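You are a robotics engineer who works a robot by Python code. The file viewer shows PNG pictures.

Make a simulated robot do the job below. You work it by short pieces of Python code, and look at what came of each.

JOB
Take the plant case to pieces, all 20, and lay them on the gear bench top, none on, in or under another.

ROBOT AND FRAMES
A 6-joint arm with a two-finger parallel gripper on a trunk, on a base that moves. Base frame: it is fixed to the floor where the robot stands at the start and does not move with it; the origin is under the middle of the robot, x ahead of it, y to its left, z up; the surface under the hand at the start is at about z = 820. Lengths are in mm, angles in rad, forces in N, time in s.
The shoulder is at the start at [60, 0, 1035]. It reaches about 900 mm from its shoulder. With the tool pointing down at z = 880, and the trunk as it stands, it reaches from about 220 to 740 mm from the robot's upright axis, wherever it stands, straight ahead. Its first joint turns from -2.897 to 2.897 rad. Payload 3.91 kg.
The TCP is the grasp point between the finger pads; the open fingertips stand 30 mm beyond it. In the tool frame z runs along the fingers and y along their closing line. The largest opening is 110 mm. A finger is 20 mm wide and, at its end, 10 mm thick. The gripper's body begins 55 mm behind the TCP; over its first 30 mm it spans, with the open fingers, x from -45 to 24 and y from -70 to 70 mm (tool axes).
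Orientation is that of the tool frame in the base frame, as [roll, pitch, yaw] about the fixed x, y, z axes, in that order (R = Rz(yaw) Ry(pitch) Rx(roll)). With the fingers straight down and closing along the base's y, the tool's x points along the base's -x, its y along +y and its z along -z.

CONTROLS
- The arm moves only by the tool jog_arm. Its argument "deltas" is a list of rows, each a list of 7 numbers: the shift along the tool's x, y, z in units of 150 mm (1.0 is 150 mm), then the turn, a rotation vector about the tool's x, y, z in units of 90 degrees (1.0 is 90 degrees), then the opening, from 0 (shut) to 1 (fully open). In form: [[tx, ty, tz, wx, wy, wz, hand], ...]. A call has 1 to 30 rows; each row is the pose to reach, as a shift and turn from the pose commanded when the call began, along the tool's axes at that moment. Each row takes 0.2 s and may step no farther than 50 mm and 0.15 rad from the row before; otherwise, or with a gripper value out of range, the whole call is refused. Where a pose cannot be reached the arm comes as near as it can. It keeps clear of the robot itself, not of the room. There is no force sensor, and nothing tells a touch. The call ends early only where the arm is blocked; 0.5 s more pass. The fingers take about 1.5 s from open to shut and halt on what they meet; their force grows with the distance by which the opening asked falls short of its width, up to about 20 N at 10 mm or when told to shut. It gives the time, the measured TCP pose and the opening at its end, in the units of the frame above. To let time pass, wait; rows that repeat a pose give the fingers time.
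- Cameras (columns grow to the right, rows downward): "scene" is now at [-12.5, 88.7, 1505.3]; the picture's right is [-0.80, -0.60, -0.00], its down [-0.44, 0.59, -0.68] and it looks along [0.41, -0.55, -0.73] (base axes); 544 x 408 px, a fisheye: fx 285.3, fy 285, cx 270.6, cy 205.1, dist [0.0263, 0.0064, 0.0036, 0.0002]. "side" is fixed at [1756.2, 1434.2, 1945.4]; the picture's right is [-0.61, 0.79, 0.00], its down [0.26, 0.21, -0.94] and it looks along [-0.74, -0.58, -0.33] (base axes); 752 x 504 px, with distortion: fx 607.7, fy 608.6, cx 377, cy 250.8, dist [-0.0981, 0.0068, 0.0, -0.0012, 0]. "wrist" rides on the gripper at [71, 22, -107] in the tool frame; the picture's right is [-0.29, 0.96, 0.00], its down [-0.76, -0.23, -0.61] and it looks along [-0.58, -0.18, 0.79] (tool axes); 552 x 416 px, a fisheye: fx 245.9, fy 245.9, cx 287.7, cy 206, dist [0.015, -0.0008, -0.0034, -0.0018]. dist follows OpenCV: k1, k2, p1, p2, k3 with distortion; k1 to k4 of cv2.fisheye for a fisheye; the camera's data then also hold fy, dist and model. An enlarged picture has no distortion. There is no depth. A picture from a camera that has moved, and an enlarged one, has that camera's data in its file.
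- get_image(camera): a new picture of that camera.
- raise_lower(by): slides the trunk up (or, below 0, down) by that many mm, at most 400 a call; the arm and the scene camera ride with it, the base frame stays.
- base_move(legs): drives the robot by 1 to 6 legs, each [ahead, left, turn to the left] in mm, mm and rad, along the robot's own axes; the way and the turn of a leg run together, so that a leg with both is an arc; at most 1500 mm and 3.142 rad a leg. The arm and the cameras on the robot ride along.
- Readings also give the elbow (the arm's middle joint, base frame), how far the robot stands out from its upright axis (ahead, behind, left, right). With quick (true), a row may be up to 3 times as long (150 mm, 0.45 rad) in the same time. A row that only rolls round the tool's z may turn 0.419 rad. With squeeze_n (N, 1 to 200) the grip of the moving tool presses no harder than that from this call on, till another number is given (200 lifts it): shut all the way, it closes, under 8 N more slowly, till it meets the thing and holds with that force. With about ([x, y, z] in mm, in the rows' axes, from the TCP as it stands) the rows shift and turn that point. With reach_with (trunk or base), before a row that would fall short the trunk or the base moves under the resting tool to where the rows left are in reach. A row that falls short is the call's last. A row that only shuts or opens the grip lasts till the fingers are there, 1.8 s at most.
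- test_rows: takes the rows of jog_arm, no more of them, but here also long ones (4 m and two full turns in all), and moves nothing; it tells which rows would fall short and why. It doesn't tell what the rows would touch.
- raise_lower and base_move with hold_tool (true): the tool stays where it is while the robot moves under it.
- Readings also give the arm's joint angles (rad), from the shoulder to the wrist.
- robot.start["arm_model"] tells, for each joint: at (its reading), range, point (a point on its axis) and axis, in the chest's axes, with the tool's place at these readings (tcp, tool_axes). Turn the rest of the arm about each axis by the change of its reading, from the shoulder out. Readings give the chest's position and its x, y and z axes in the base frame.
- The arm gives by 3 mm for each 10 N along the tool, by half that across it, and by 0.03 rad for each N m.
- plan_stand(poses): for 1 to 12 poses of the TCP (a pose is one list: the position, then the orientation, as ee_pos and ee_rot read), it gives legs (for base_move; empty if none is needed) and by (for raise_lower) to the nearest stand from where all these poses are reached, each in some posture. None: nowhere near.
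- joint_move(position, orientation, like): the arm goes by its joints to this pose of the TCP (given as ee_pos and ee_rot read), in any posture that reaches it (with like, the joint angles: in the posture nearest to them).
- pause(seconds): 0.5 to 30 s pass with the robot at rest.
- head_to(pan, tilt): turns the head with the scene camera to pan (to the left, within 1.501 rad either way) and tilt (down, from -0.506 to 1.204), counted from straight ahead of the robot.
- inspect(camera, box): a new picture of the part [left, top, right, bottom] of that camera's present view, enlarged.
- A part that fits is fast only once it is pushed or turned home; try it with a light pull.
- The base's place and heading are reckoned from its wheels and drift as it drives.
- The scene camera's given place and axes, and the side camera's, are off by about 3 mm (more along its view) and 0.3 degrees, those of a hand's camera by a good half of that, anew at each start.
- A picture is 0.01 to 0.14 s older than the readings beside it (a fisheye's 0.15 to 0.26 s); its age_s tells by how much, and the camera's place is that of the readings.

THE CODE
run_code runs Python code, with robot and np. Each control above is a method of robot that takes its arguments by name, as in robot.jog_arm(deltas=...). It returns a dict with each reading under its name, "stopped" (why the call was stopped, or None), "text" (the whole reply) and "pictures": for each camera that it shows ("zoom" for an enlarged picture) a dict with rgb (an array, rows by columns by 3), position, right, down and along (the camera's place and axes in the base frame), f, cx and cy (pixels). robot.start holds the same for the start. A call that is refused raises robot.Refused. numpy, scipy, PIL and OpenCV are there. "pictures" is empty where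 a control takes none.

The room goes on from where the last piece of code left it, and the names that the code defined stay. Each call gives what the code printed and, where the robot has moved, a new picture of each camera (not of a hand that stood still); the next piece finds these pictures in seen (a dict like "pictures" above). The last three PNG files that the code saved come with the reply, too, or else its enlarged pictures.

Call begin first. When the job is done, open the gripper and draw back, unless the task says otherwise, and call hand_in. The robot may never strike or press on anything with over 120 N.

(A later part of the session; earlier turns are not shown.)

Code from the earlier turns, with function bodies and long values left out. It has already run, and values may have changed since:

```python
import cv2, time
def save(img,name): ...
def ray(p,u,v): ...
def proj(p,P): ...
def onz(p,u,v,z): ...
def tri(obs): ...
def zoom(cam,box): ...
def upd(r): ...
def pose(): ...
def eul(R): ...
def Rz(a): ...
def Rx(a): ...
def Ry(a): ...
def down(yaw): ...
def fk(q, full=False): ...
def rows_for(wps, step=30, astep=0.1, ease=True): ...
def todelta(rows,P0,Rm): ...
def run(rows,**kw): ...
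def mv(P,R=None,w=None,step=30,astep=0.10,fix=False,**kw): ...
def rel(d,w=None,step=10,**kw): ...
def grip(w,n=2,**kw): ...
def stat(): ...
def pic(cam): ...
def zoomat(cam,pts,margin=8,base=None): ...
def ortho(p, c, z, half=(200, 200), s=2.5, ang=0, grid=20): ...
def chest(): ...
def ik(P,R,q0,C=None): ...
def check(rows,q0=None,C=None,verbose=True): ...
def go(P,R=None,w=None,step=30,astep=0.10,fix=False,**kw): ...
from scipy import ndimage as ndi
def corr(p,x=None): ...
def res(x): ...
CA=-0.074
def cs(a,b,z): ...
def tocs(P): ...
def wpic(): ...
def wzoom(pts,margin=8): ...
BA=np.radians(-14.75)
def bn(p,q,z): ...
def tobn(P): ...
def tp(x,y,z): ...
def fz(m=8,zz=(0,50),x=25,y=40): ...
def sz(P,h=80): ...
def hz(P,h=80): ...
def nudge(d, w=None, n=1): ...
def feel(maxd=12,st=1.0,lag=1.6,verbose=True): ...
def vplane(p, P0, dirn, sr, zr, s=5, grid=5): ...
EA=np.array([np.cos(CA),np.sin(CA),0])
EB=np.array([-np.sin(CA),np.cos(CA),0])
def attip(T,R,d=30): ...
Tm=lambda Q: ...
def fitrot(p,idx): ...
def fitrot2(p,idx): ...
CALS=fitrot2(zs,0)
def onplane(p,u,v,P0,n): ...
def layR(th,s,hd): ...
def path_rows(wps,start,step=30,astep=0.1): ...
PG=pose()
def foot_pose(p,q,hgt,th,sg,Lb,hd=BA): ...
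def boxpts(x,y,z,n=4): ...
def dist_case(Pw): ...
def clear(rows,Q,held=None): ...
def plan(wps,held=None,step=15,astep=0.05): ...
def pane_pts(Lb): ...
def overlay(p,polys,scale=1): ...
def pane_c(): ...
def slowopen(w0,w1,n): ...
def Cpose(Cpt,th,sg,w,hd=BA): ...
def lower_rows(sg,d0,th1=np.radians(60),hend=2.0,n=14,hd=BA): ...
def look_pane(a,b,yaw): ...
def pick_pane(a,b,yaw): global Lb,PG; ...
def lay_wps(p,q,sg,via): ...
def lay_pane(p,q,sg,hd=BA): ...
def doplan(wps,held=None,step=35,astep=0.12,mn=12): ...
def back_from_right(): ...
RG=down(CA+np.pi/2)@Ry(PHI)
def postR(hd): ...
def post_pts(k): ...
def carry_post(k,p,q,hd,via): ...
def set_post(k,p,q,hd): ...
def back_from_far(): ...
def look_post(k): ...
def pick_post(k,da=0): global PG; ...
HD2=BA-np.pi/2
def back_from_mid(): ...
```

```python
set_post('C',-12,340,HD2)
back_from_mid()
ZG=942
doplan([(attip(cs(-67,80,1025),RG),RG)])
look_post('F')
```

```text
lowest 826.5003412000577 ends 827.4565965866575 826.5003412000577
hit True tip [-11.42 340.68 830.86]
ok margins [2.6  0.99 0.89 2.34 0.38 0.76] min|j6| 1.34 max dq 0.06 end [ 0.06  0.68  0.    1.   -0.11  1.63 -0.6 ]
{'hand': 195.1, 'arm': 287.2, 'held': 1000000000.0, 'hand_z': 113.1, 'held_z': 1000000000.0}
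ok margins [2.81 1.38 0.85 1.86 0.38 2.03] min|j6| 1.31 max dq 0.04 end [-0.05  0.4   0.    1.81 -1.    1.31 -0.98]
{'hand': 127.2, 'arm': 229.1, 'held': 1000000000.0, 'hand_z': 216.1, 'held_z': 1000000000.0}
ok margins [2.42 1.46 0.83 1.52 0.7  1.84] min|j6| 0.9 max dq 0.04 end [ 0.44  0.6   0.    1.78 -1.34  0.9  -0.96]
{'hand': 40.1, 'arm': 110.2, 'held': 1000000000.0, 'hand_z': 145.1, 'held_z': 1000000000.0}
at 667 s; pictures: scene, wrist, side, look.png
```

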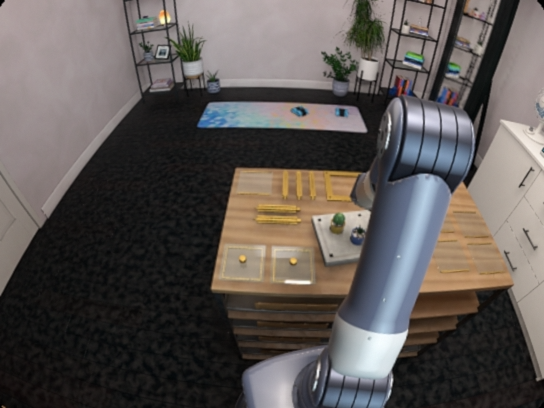

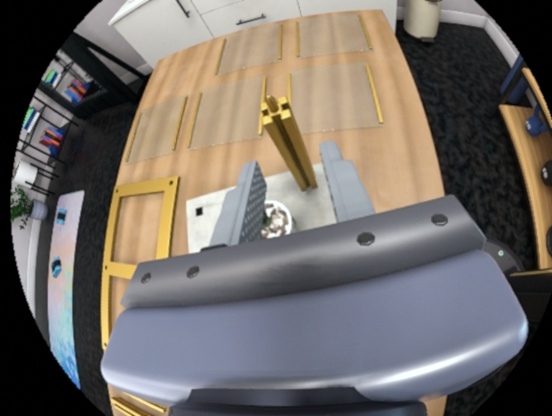

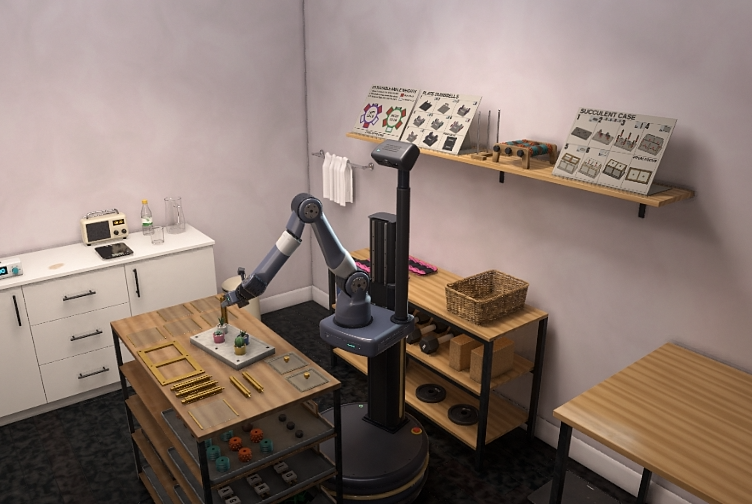

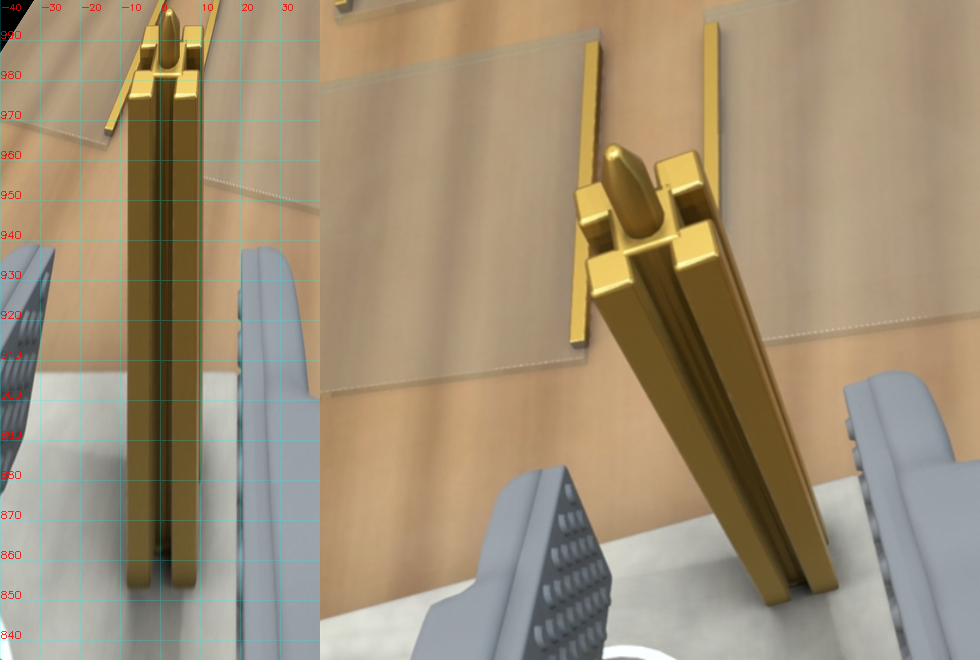

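```python
pick_post('F',-0.2)
nudge([0,0,85],n=6)
carry_post('F',-62,346,HD2,[(attip(cs(-50,170,1068),RG),RG),(bn(-30,300,1095),down(BA+0.5)),(bn(-40,320,1065),down(BA-0.8)@Ry(-0.2))])
sz(bn(-62,320,870),100)
```

```text
w 17.7 [ -66.61 -135.53  942.07]
[ -67.41 -135.77  950.15]
[ -67.87 -135.4   982.35]
ok margins [2.35 1.07 0.92 1.74 0.36 0.66] min|j6| 0.96 max dq 0.07 end [-0.31  0.99  0.    1.15 -0.51  1.39  2.34]
{'hand': 152.8, 'arm': 222.5, 'held': 33.4, 'hand_z': 90.9, 'held_z': 31.9}
at 694 s; pictures: scene, wrist, side, 649_zoom.png, 656_zoom.png
```

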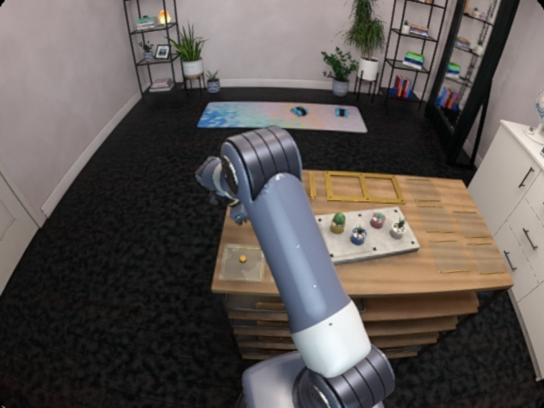

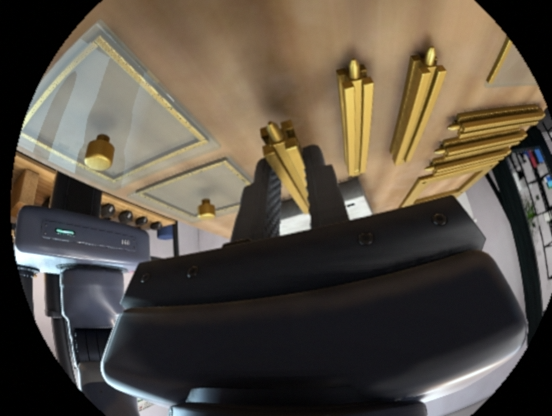

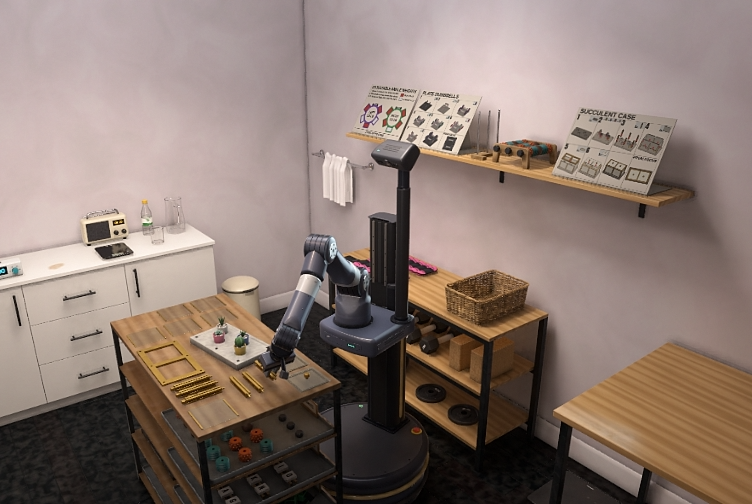

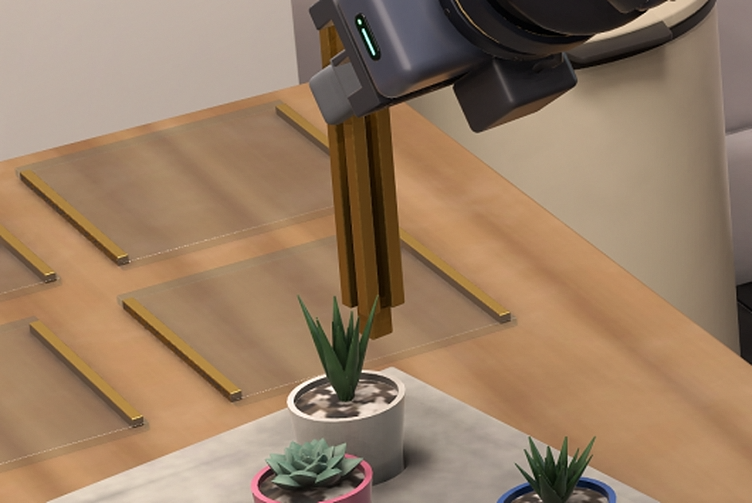

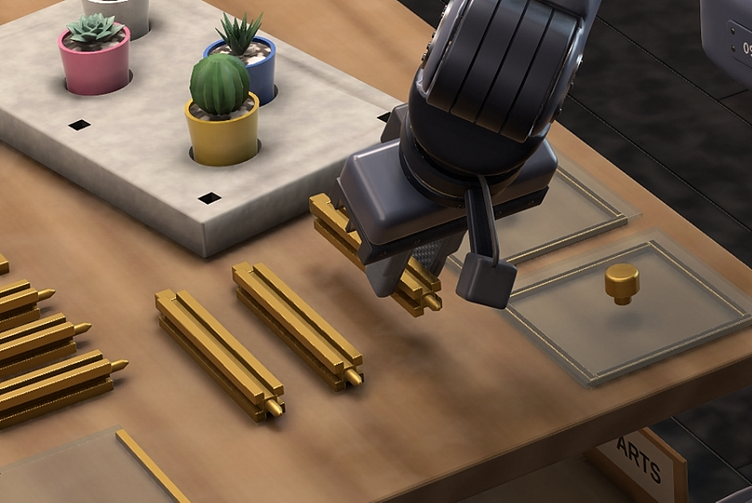

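```python
set_post('F',-62,346,HD2)
P,R=pose(); t=tobn(P)
doplan([(bn(t[0],t[1],960),R),(bn(-40,280,1040),down(BA-0.5)),(cs(30,0,1010),down(CA))],None,35,0.13)
grip(100,3); robot.pause(seconds=0.5)
za=wzoom([cs(a,b,h) for a in (-50,50) for b in (-120,120) for h in (846,900)],4)
o1=ortho(za,cs(0,0,0),878,(70,130),4,CA,grid=10)
go(cs(-75,0,975),down(CA)@Ry(-0.55),step=25); robot.pause(seconds=0.5)
zb=wzoom([cs(a,b,h) for a in (-50,50) for b in (-120,120) for h in (846,900)],4)
o2=ortho(zb,cs(0,0,0),878,(70,130),4,CA,grid=10)
save(np.vstack([o1,o2]),'o.png'); save(zb['rgb'],'z1.png')
```

```text
lowest 827.4163183203768 ends 827.4163183203768 828.0008060473871
hit True tip [-62.64 345.65 830.13]
ok margins [2.33 1.09 1.09 2.35 0.48 0.68] min|j6| 1.25 max dq 0.07 end [ 0.53  0.66  0.    1.2   0.    1.28 -0.46]
{'hand': 140.0, 'arm': 235.0, 'held': 1000000000.0, 'hand_z': 112.0, 'held_z': 1000000000.0}
at 714 s; pictures: scene, wrist, side, o.png, z1.png
```

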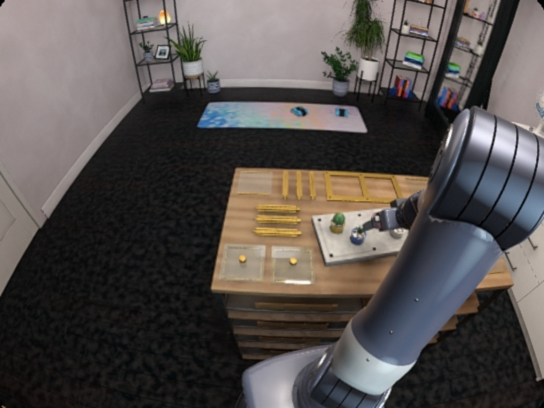

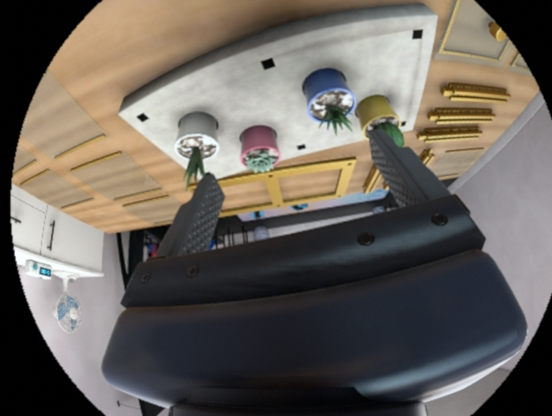

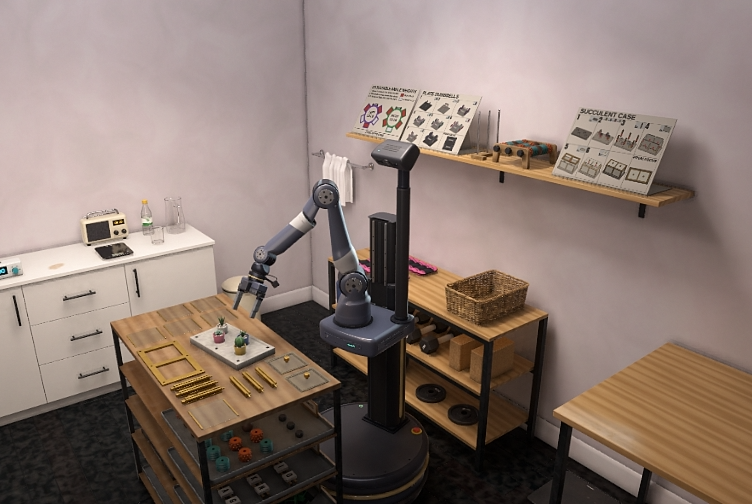

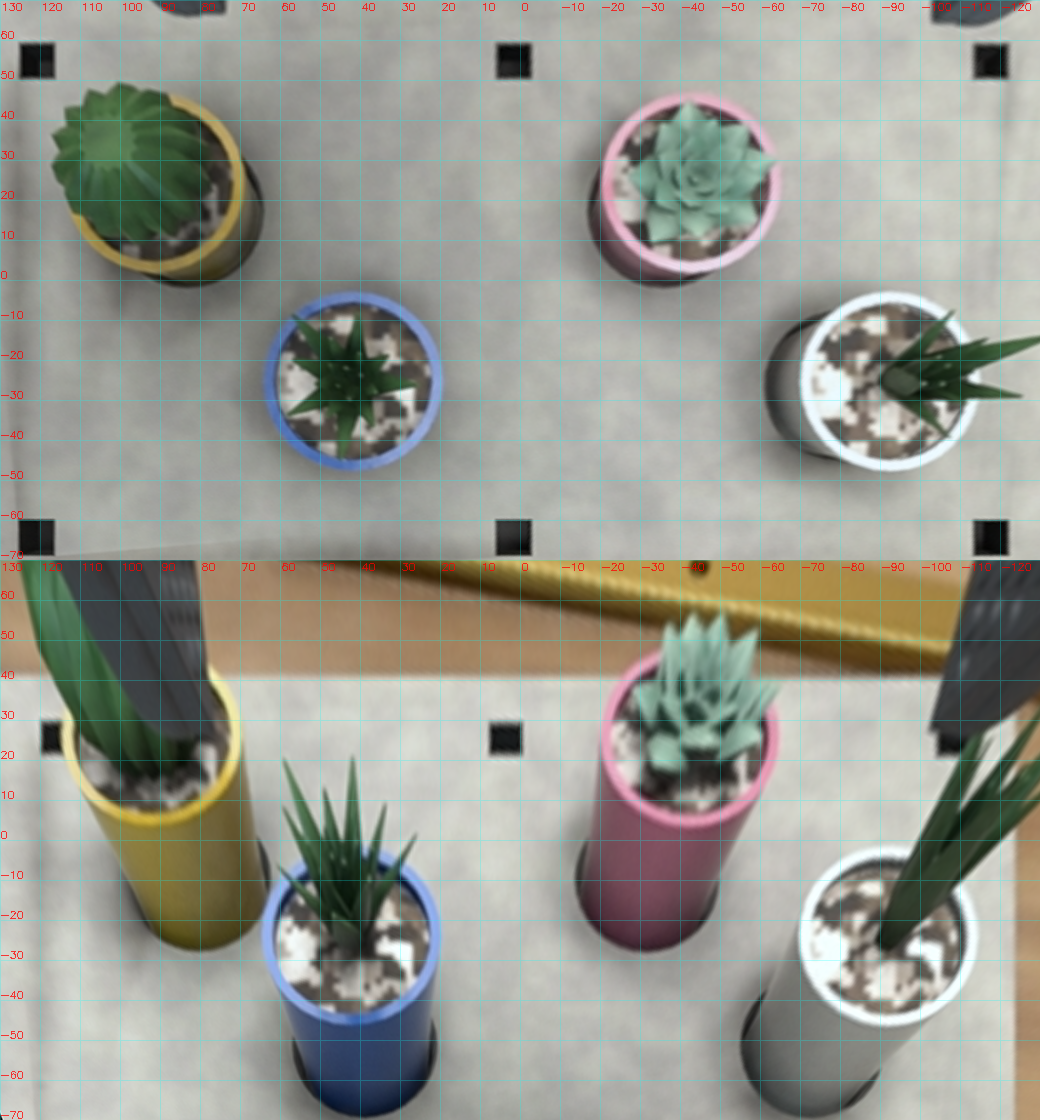

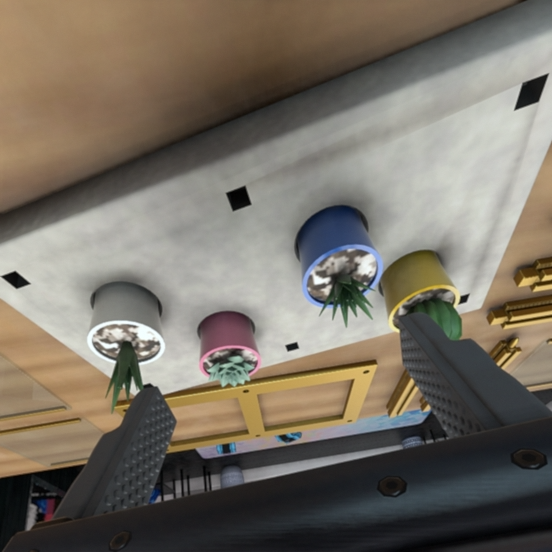

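```python
POT={'yellow':(24.3,91.7),'blue':(-24.7,42.3),'pink':(24.3,-42.7),'white':(-24.7,-92)}
def pick_pot(k,yaw):
    global PG
    a,b=POT[k]
    go(cs(a,b,1000),down(yaw),w=64,step=30,astep=0.12)
    go(cs(a,b,930),step=20); 
    go(cs(a,b,891),down(yaw),step=8,fix=True)
    fz(8,(-20,50),30,45)
    w=grip(0,3,squeeze_n=12); PG=pose(); print('w',w,tocs(PG[0]))
    if not 38<w<47: raise RuntimeError('grip?')
    nudge([0,0,8],n=4); print(tocs(pose()[0]))
    nudge([0,0,32],n=8); print(tocs(pose()[0]))
    return corr(sz(cs(a,b,900),60),CALS)
z=pick_pot('yellow',CA)
save(z['rgb'],'z1.png')
save(vplane(z,cs(*POT['yellow'],0),(EA-EB)/np.sqrt(2),(-45,45),(830,970),5,10),'o.png')
```

```text
w 43.8 [ 22.84  92.21 891.2 ]
[ 21.98  91.65 897.9 ]
[ 22.98  93.03 930.5 ]
at 725 s; pictures: scene, wrist, side, z1.png, o.png
```

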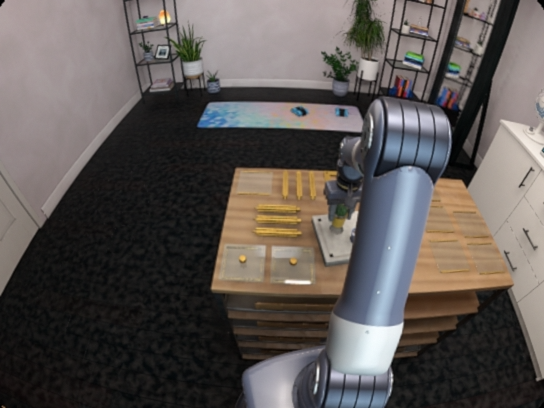

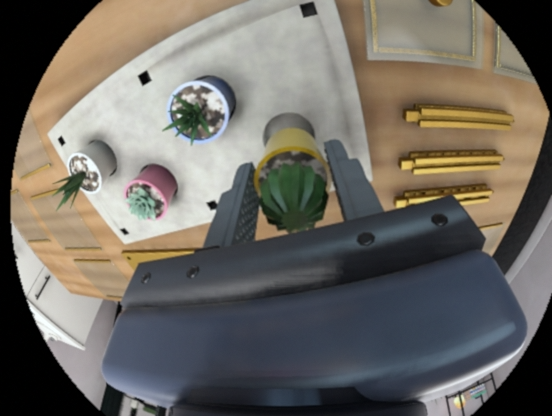

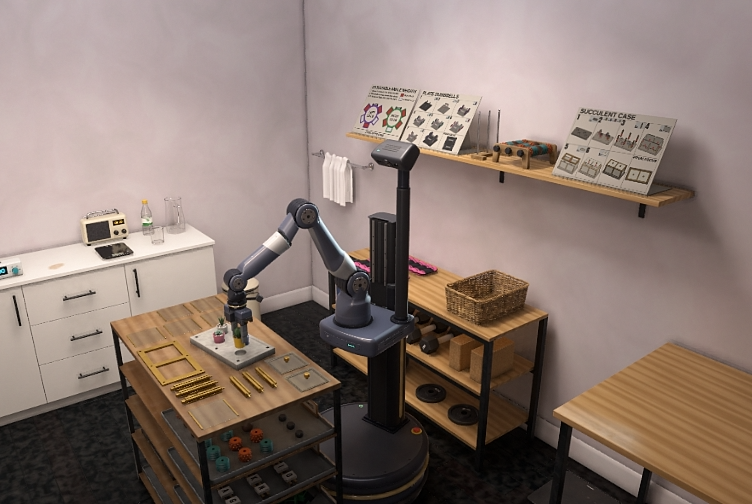

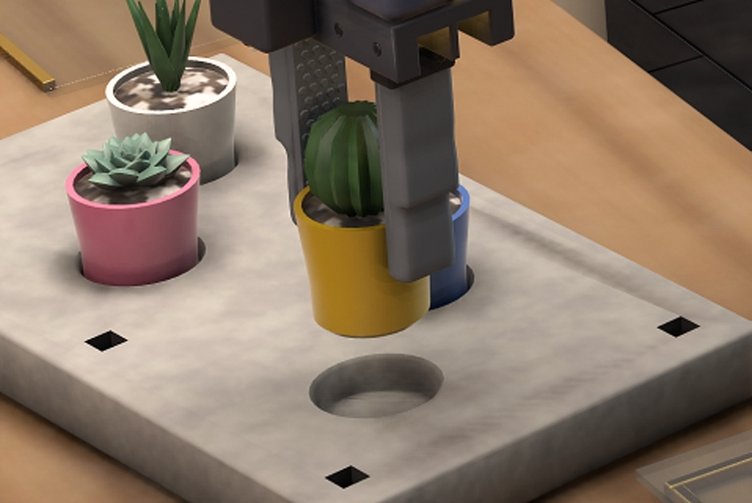

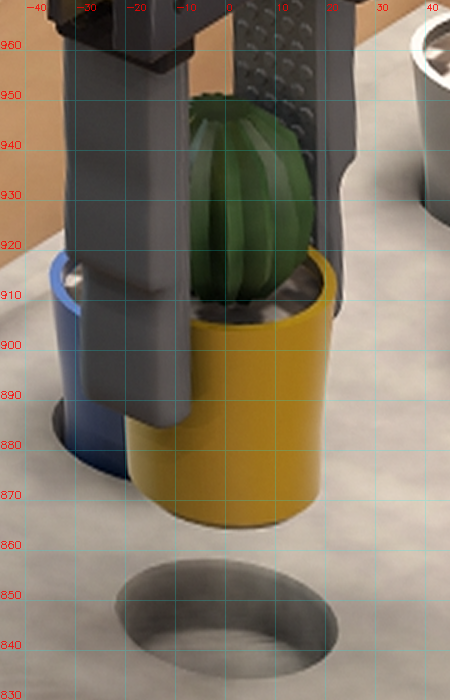

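```python
def put_pot(p,q,yaw,zc=975):
    P,R=pose(); go([P[0],P[1],zc],step=20)
    go(bn(p,q,zc),down(yaw),step=25,astep=0.09)
    go(bn(p,q,897),step=15)
    zt=820+PG[0][2]-835.5
    go(bn(p,q,zt+5),down(yaw),step=5,fix=True)
    hit,zs_=feel(10,1.0,2.0,False); print('hit',hit,tobn(pose()[0]),zt)
    if not hit: raise RuntimeError('no touch')
    nudge([0,0,1.5]); slowopen(44,62,6); upd(robot.pause(seconds=0.5))
    nudge([0,0,95],n=8); sz(bn(p,q,860),70)
put_pot(30,437,BA-np.pi/2,960)
```

```text
hit True [ 32.12 437.63 878.9 ] 875.7
at 743 s; pictures: scene, wrist, side, 709_zoom.png
```

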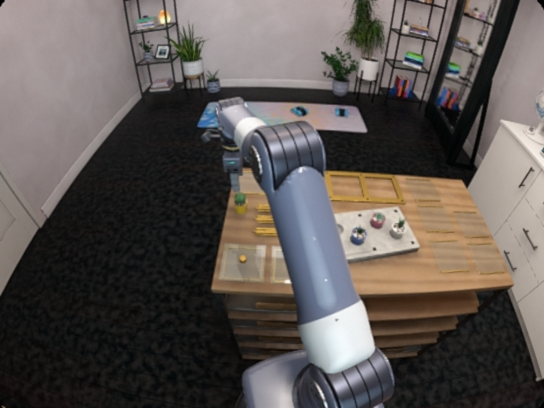

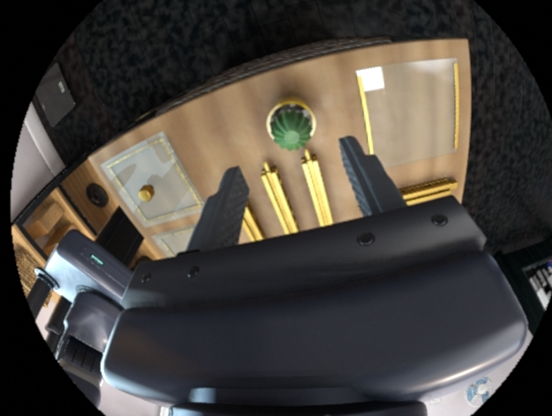

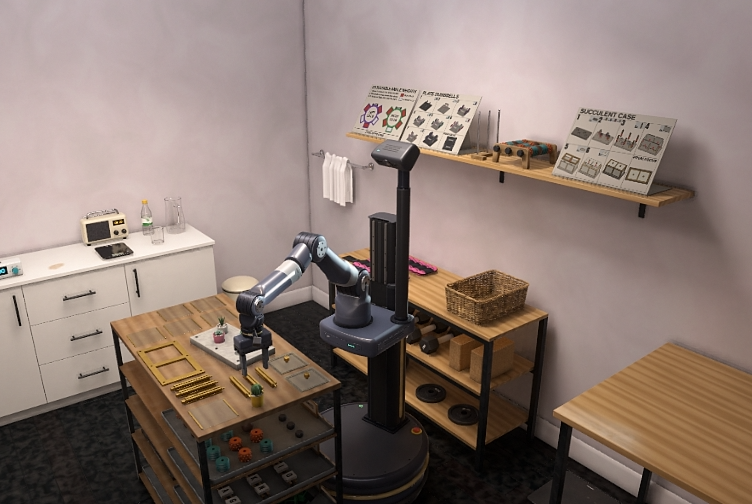

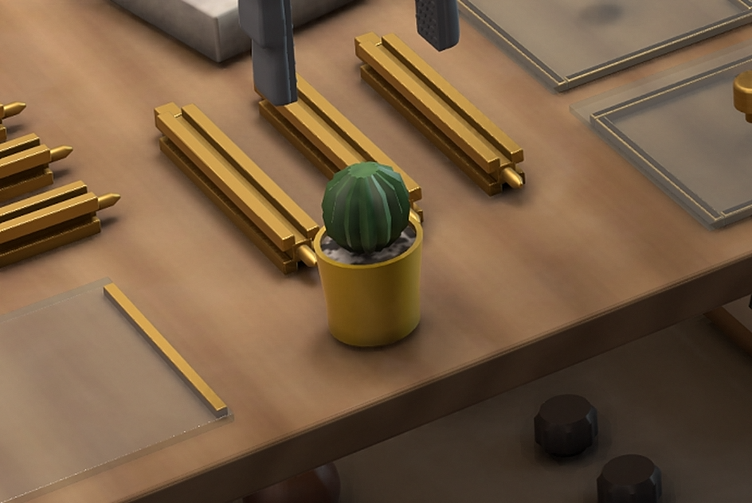

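```python
def put_pot(p,q,yaw,zc=975):
    P,R=pose(); go([P[0],P[1],zc],step=20)
    go(bn(p,q,zc),down(yaw),step=25,astep=0.09)
    go(bn(p,q,897),step=15)
    zt=820+PG[0][2]-835.5
    go(bn(p,q,zt+6),down(yaw),step=5,fix=True)
    hit,zs_=feel(12,1.0,3.0,False); print('hit',hit,tobn(pose()[0]),zt,[round(float(b),1) for a,b in zs_])
    if not hit: raise RuntimeError('no touch')
    nudge([0,0,2]); slowopen(44,62,6); upd(robot.pause(seconds=0.5))
    nudge([0,0,100],n=8); sz(bn(p,q,860),70)
pick_pot('blue',CA)
put_pot(-55,437,BA-np.pi/2,985)
```

```text
w 43.8 [-24.67  41.86 891.  ]
[-25.56  41.8  898.2 ]
[-25.45  43.01 931.7 ]
hit True [-54.85 436.86 875.5 ] 875.5 [880.4, 880.9, 877.9, 875.7, 876.8, 875.9, 875.6, 875.5]
at 776 s; pictures: scene, wrist, side, 717_zoom.png, 721_zoom.png, 740_zoom.png
```

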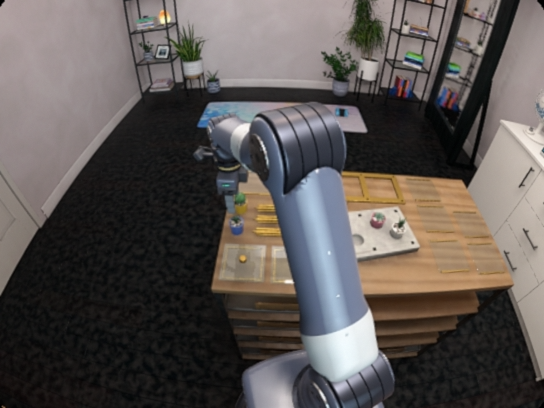

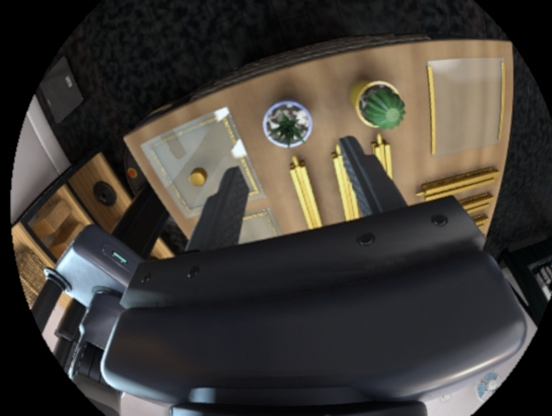

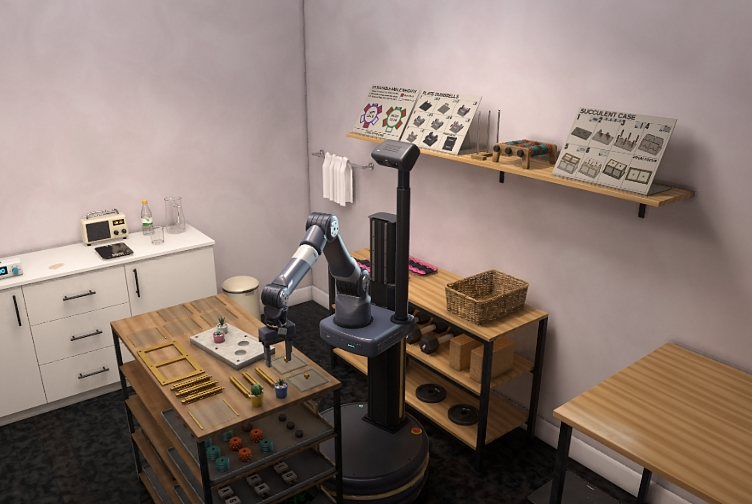

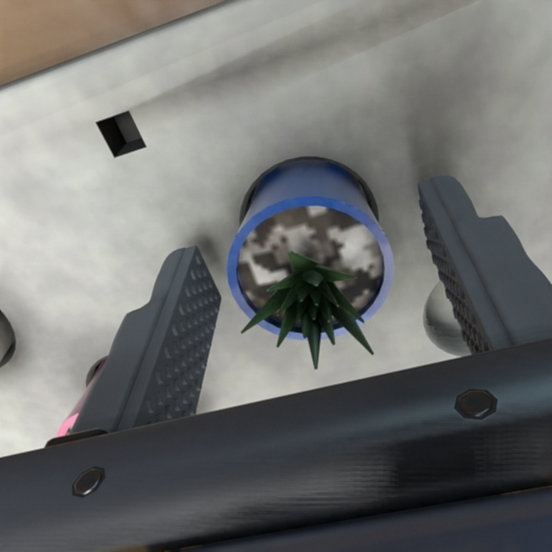

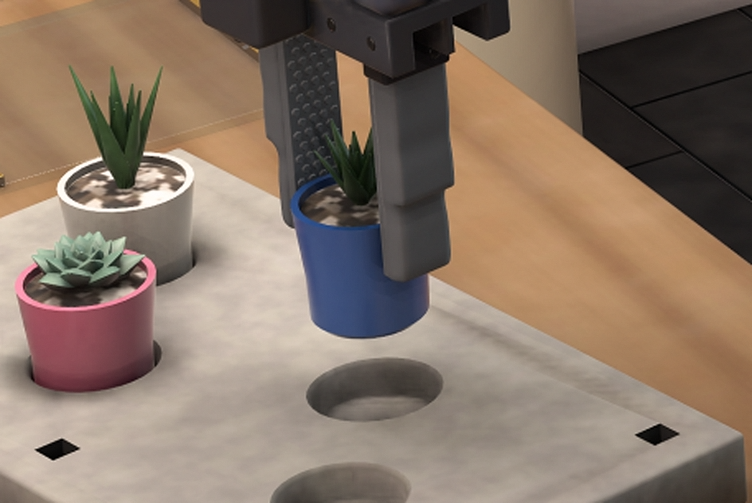

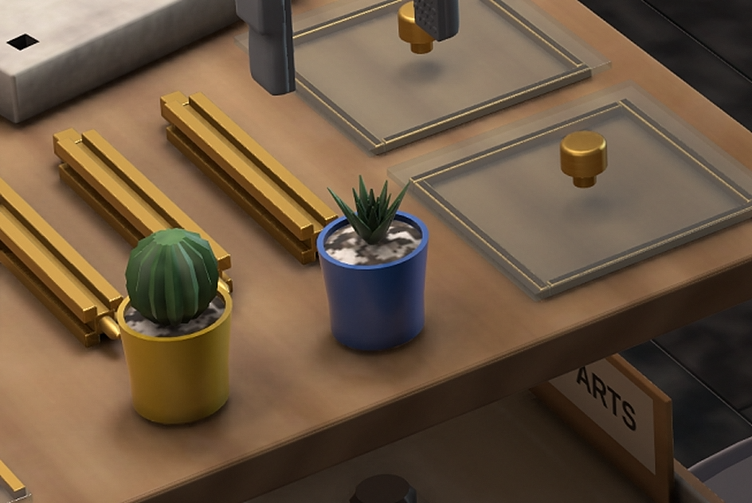

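```python
go(bn(-55,380,1010),step=30)
pick_pot('pink',CA)
put_pot(-202,0,BA,1005)
```

```text
w 44.1 [ 23.09 -43.74 890.4 ]
[ 24.58 -43.53 898.9 ]
[ 24.53 -44.13 931.1 ]
hit True [-203.05    0.14  875.9 ] 874.9000000000001 [881.6, 879.6, 878.5, 877.6, 877.5, 875.2, 876.0, 875.9]
at 809 s; pictures: scene, wrist, side, 749_zoom.png, 753_zoom.png, 772_zoom.png
```

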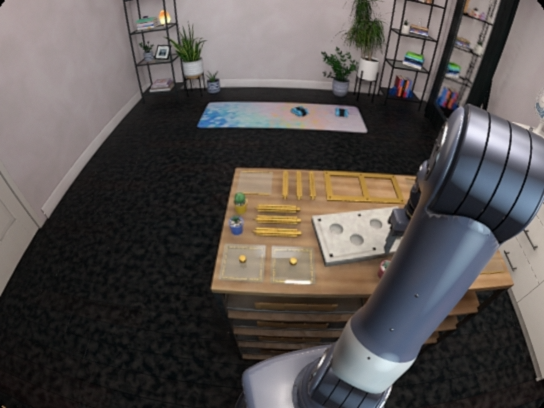

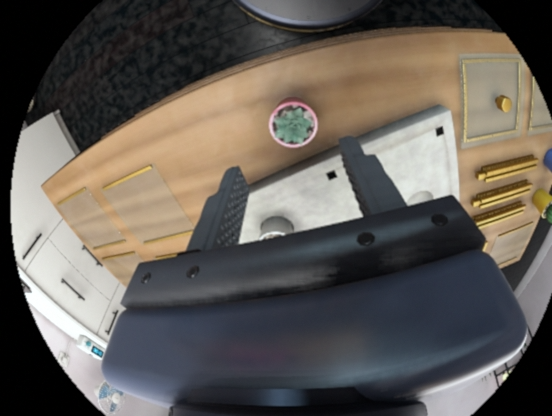

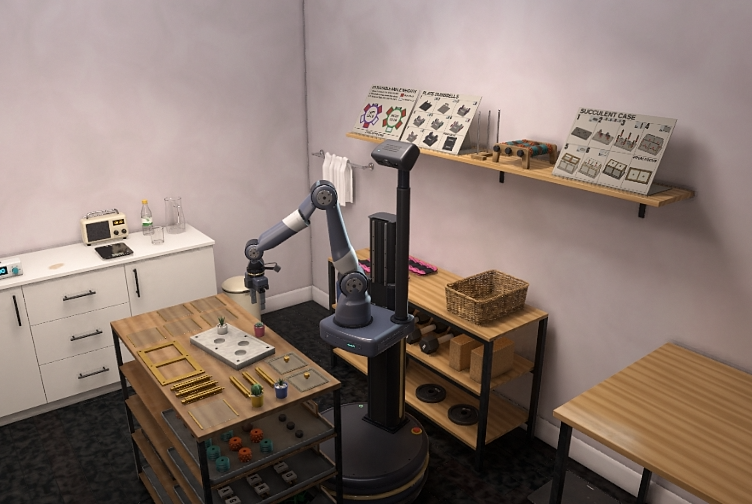

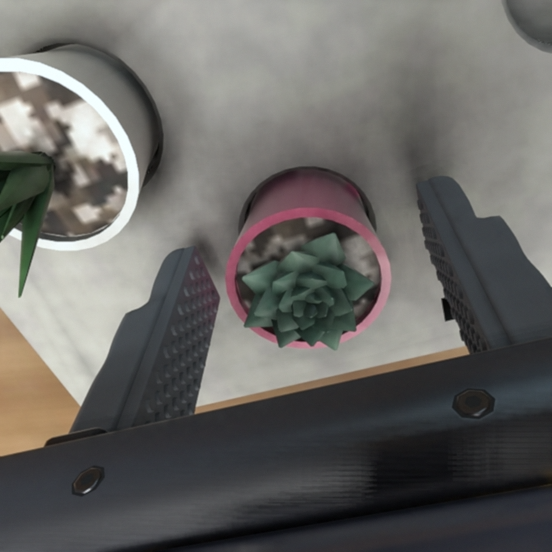

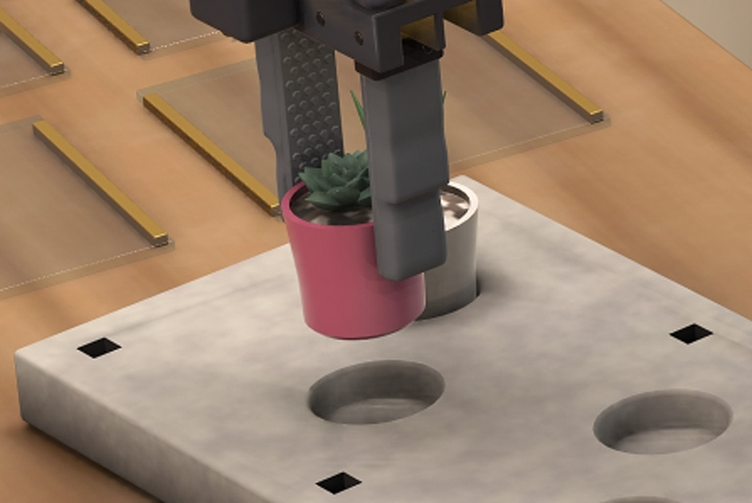

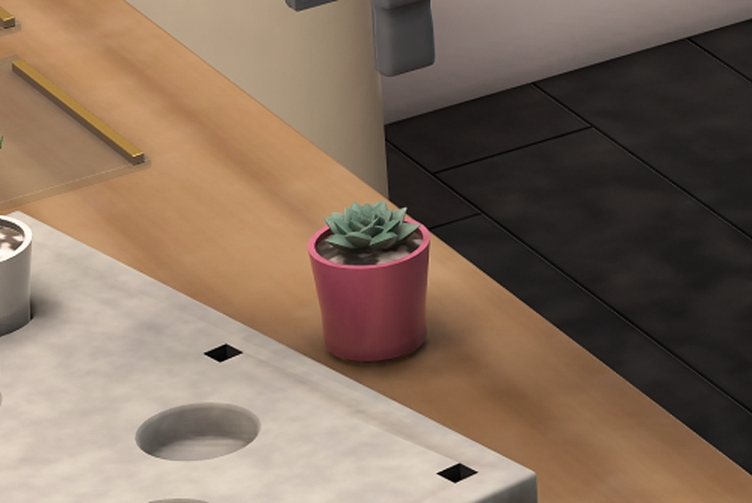

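```python
rel([0,0,30],step=20)
pick_pot('white',CA)
put_pot(-192,-100,BA,960)
```

```text
w 44.1 [-24.5  -92.99 892.9 ]
[-22.53 -91.04 899.  ]
[-24.6 -91.6 932.5]
hit True [-190.86 -101.51  876.3 ] 877.4000000000001 [884.1, 883.6, 881.7, 881.8, 879.9, 878.6, 878.7, 876.6, 876.4, 876.4, 876.3, 876.3]
at 839 s; pictures: scene, wrist, side, 781_zoom.png, 785_zoom.png, 808_zoom.png
```

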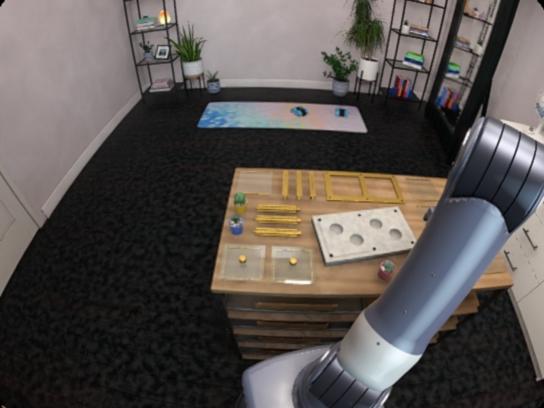

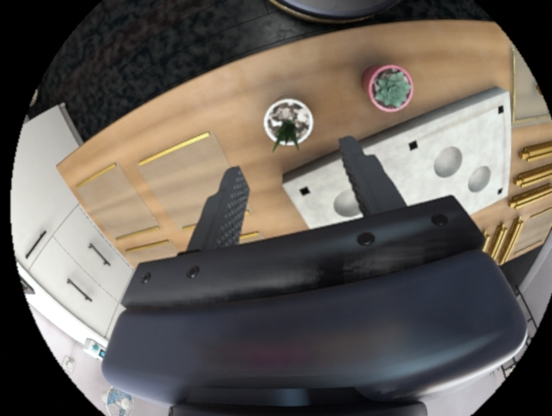

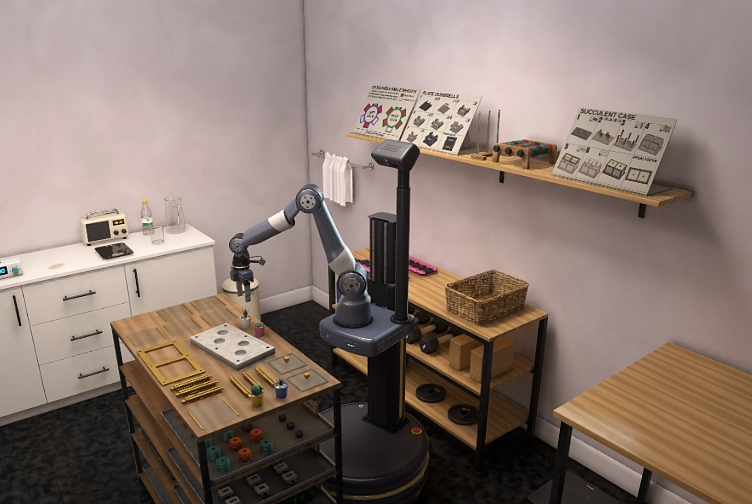

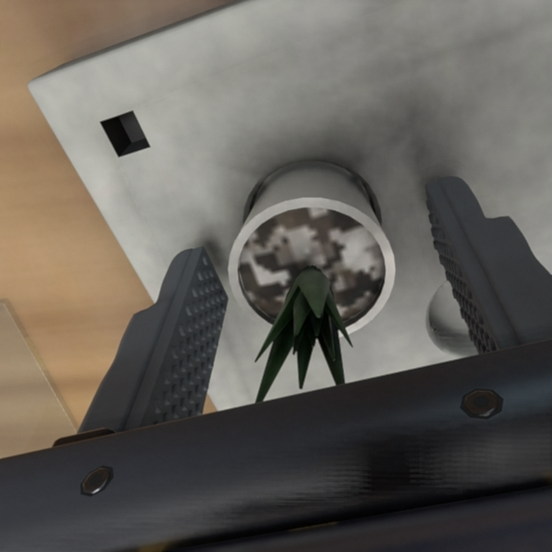

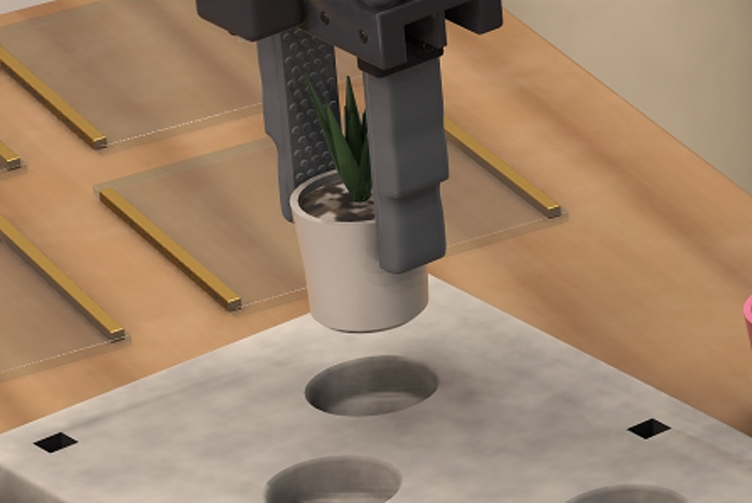

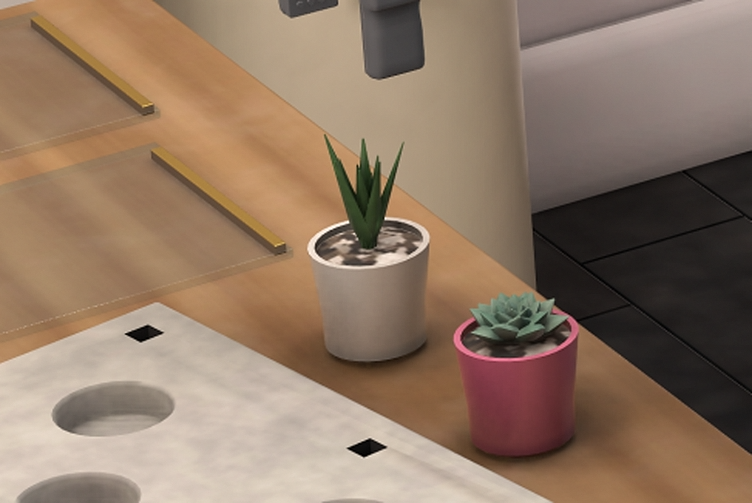

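```python
go(bn(-150,-60,1120),down(BA),w=110,step=30)
go(bn(-30,0,1240),down(BA)@Ry(-0.15),step=30); robot.pause(seconds=0.5)
w=wpic(); save(ortho(w,bn(0,0,0),822,(290,520),1.3,BA,grid=0),'top.png')
z=zoom('side',[100,285,350,445]); save(z['rgb'],'z1.png')
z=zoom('scene',[200,270,400,380]); save(z['rgb'],'z2.png')
```

```text
at 843 s; pictures: scene, wrist, side, top.png, z1.png, z2.png
```

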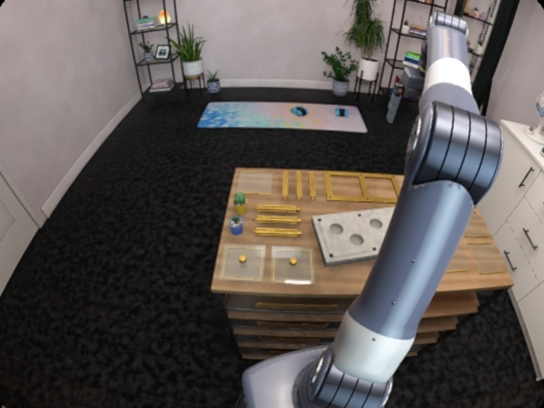

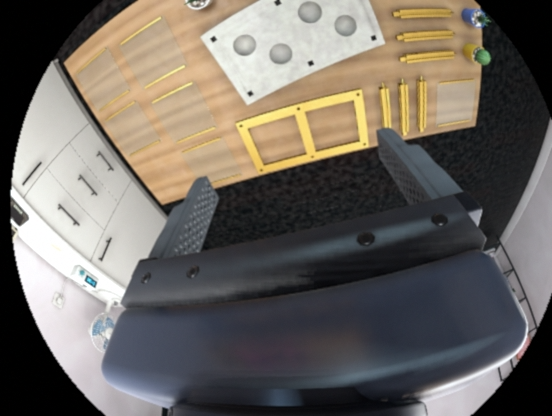

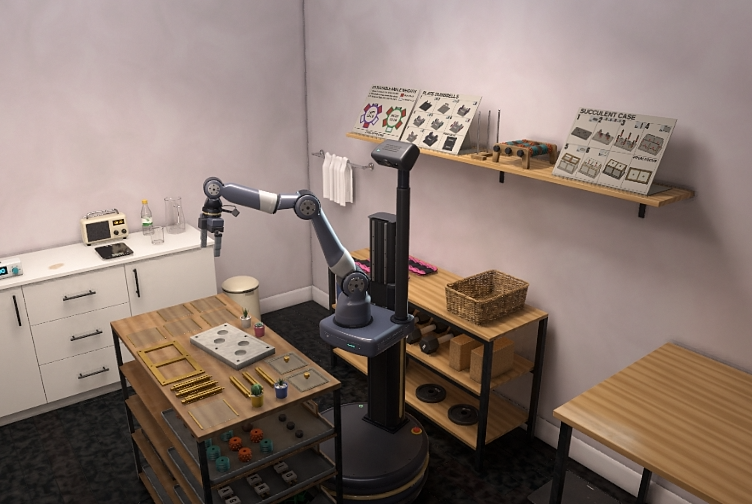

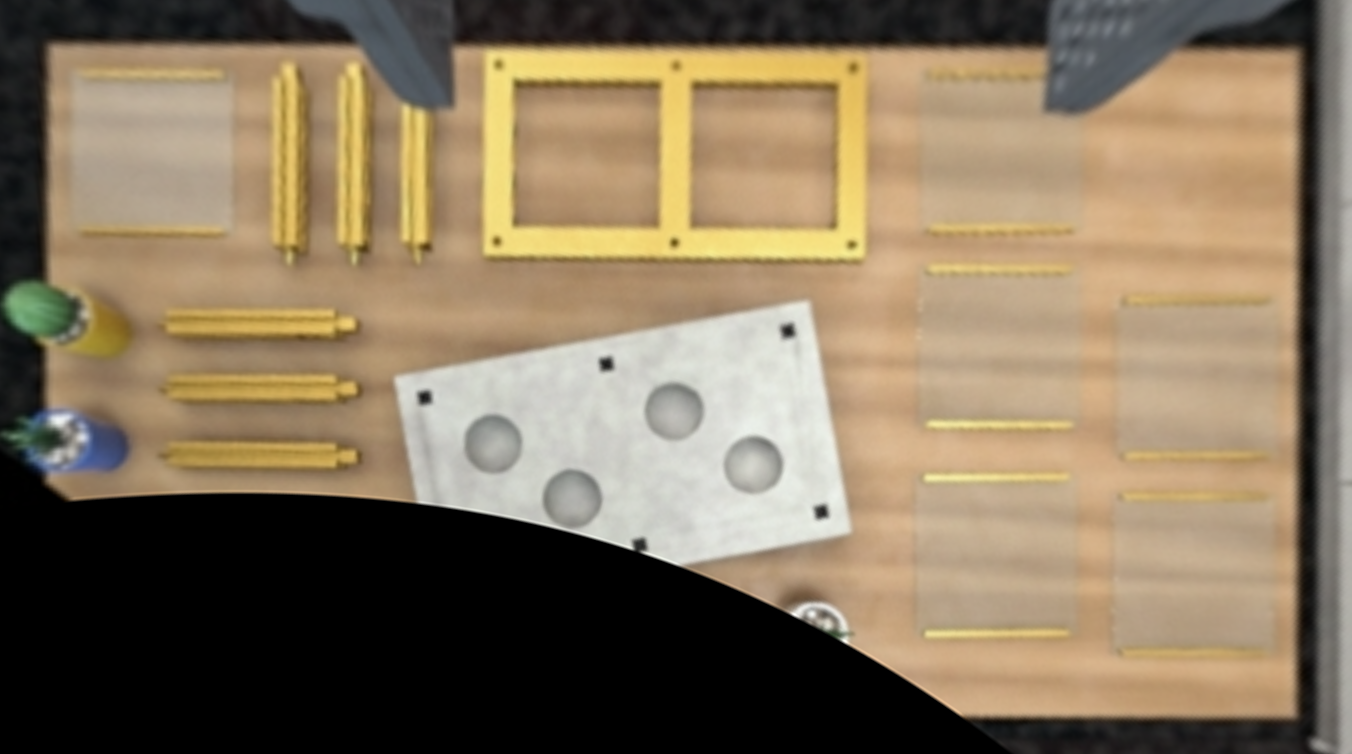

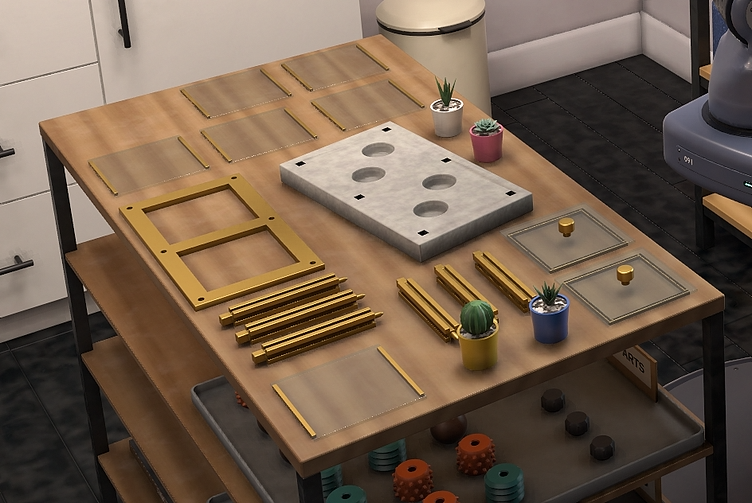

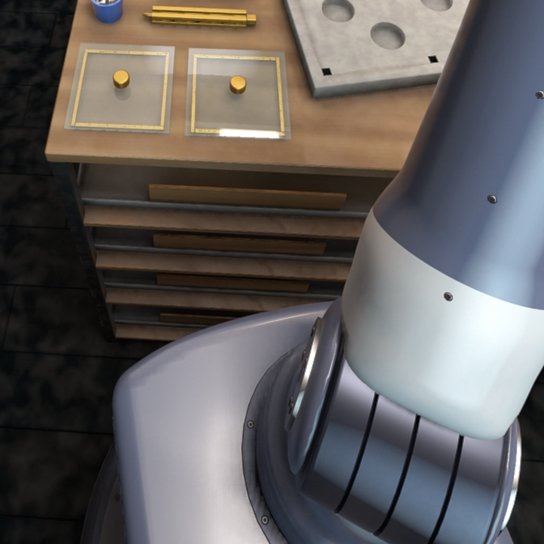

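```python
a=zoom('side',[100,285,350,445])['rgb']
go([227,-339,1242],down(0),w=110,step=30)
upd(robot.pause(seconds=3)); stat()
b=zoom('side',[100,285,350,445])['rgb']
d=cv2.GaussianBlur(np.abs(a.astype(float)-b).mean(2),(0,0),1.5); print(d.max(),(d>25).sum())
save(b,'z1.png')
```

```text
t 849.7 pos [228.6, -338.8, 1238.9] rot [-3.141, 0.005, 3.137] w 110.0 q [1.11, 0.199, 0.0, 1.145, 0.003, 1.794, -1.105] chest [0.3, 0.5, 1035.1]
82.87699332213431 3195
at 850 s; pictures: scene, wrist, side, z1.png
```

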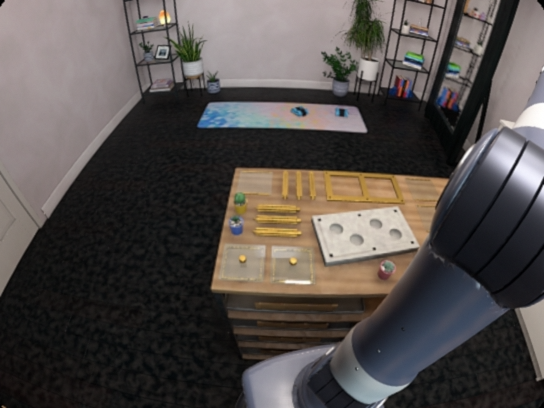

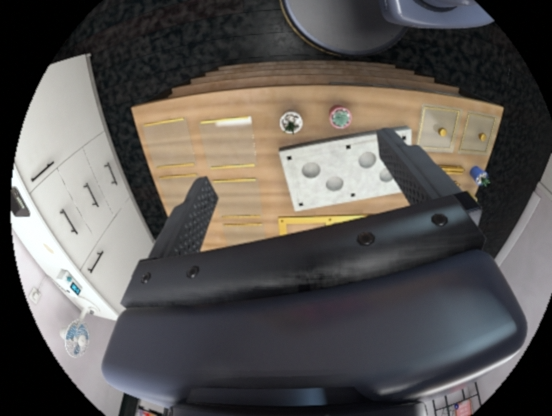

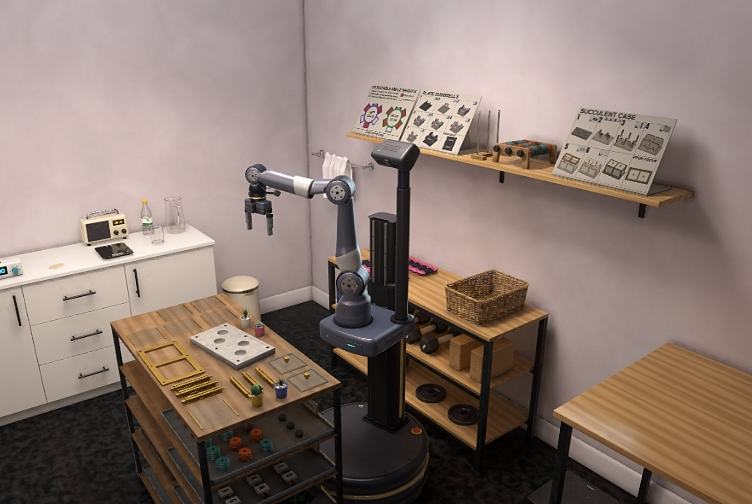

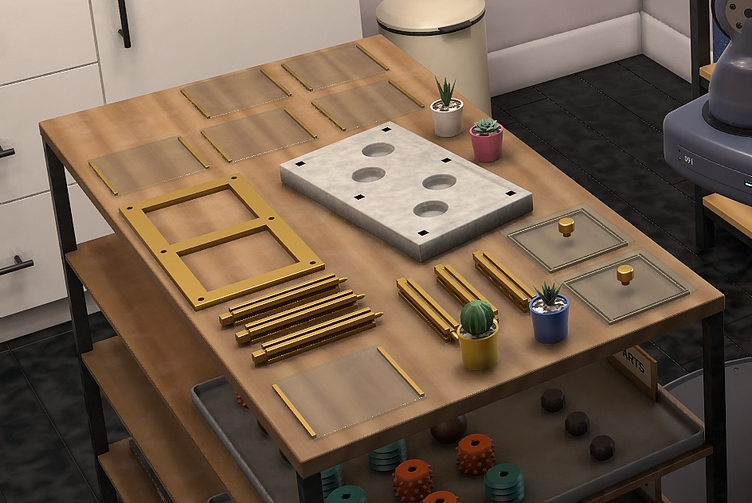

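```python
lab,n=ndi.label(d>25)
for i,sl in enumerate(ndi.find_objects(lab)): print(sl[1].start,sl[0].start,sl[1].stop,sl[0].stop,(lab==i+1).sum())
save(np.clip(d*4,0,255),'diff.png')
```

```text
710 0 748 68 996
747 0 751 4 10
739 4 752 23 124
732 59 748 69 93
715 66 729 85 152
684 157 688 160 10
745 181 752 188 38
448 182 529 222 1514
465 187 468 189 5
535 204 553 215 139
271 219 285 231 114
at 850 s; pictures: diff.png
```

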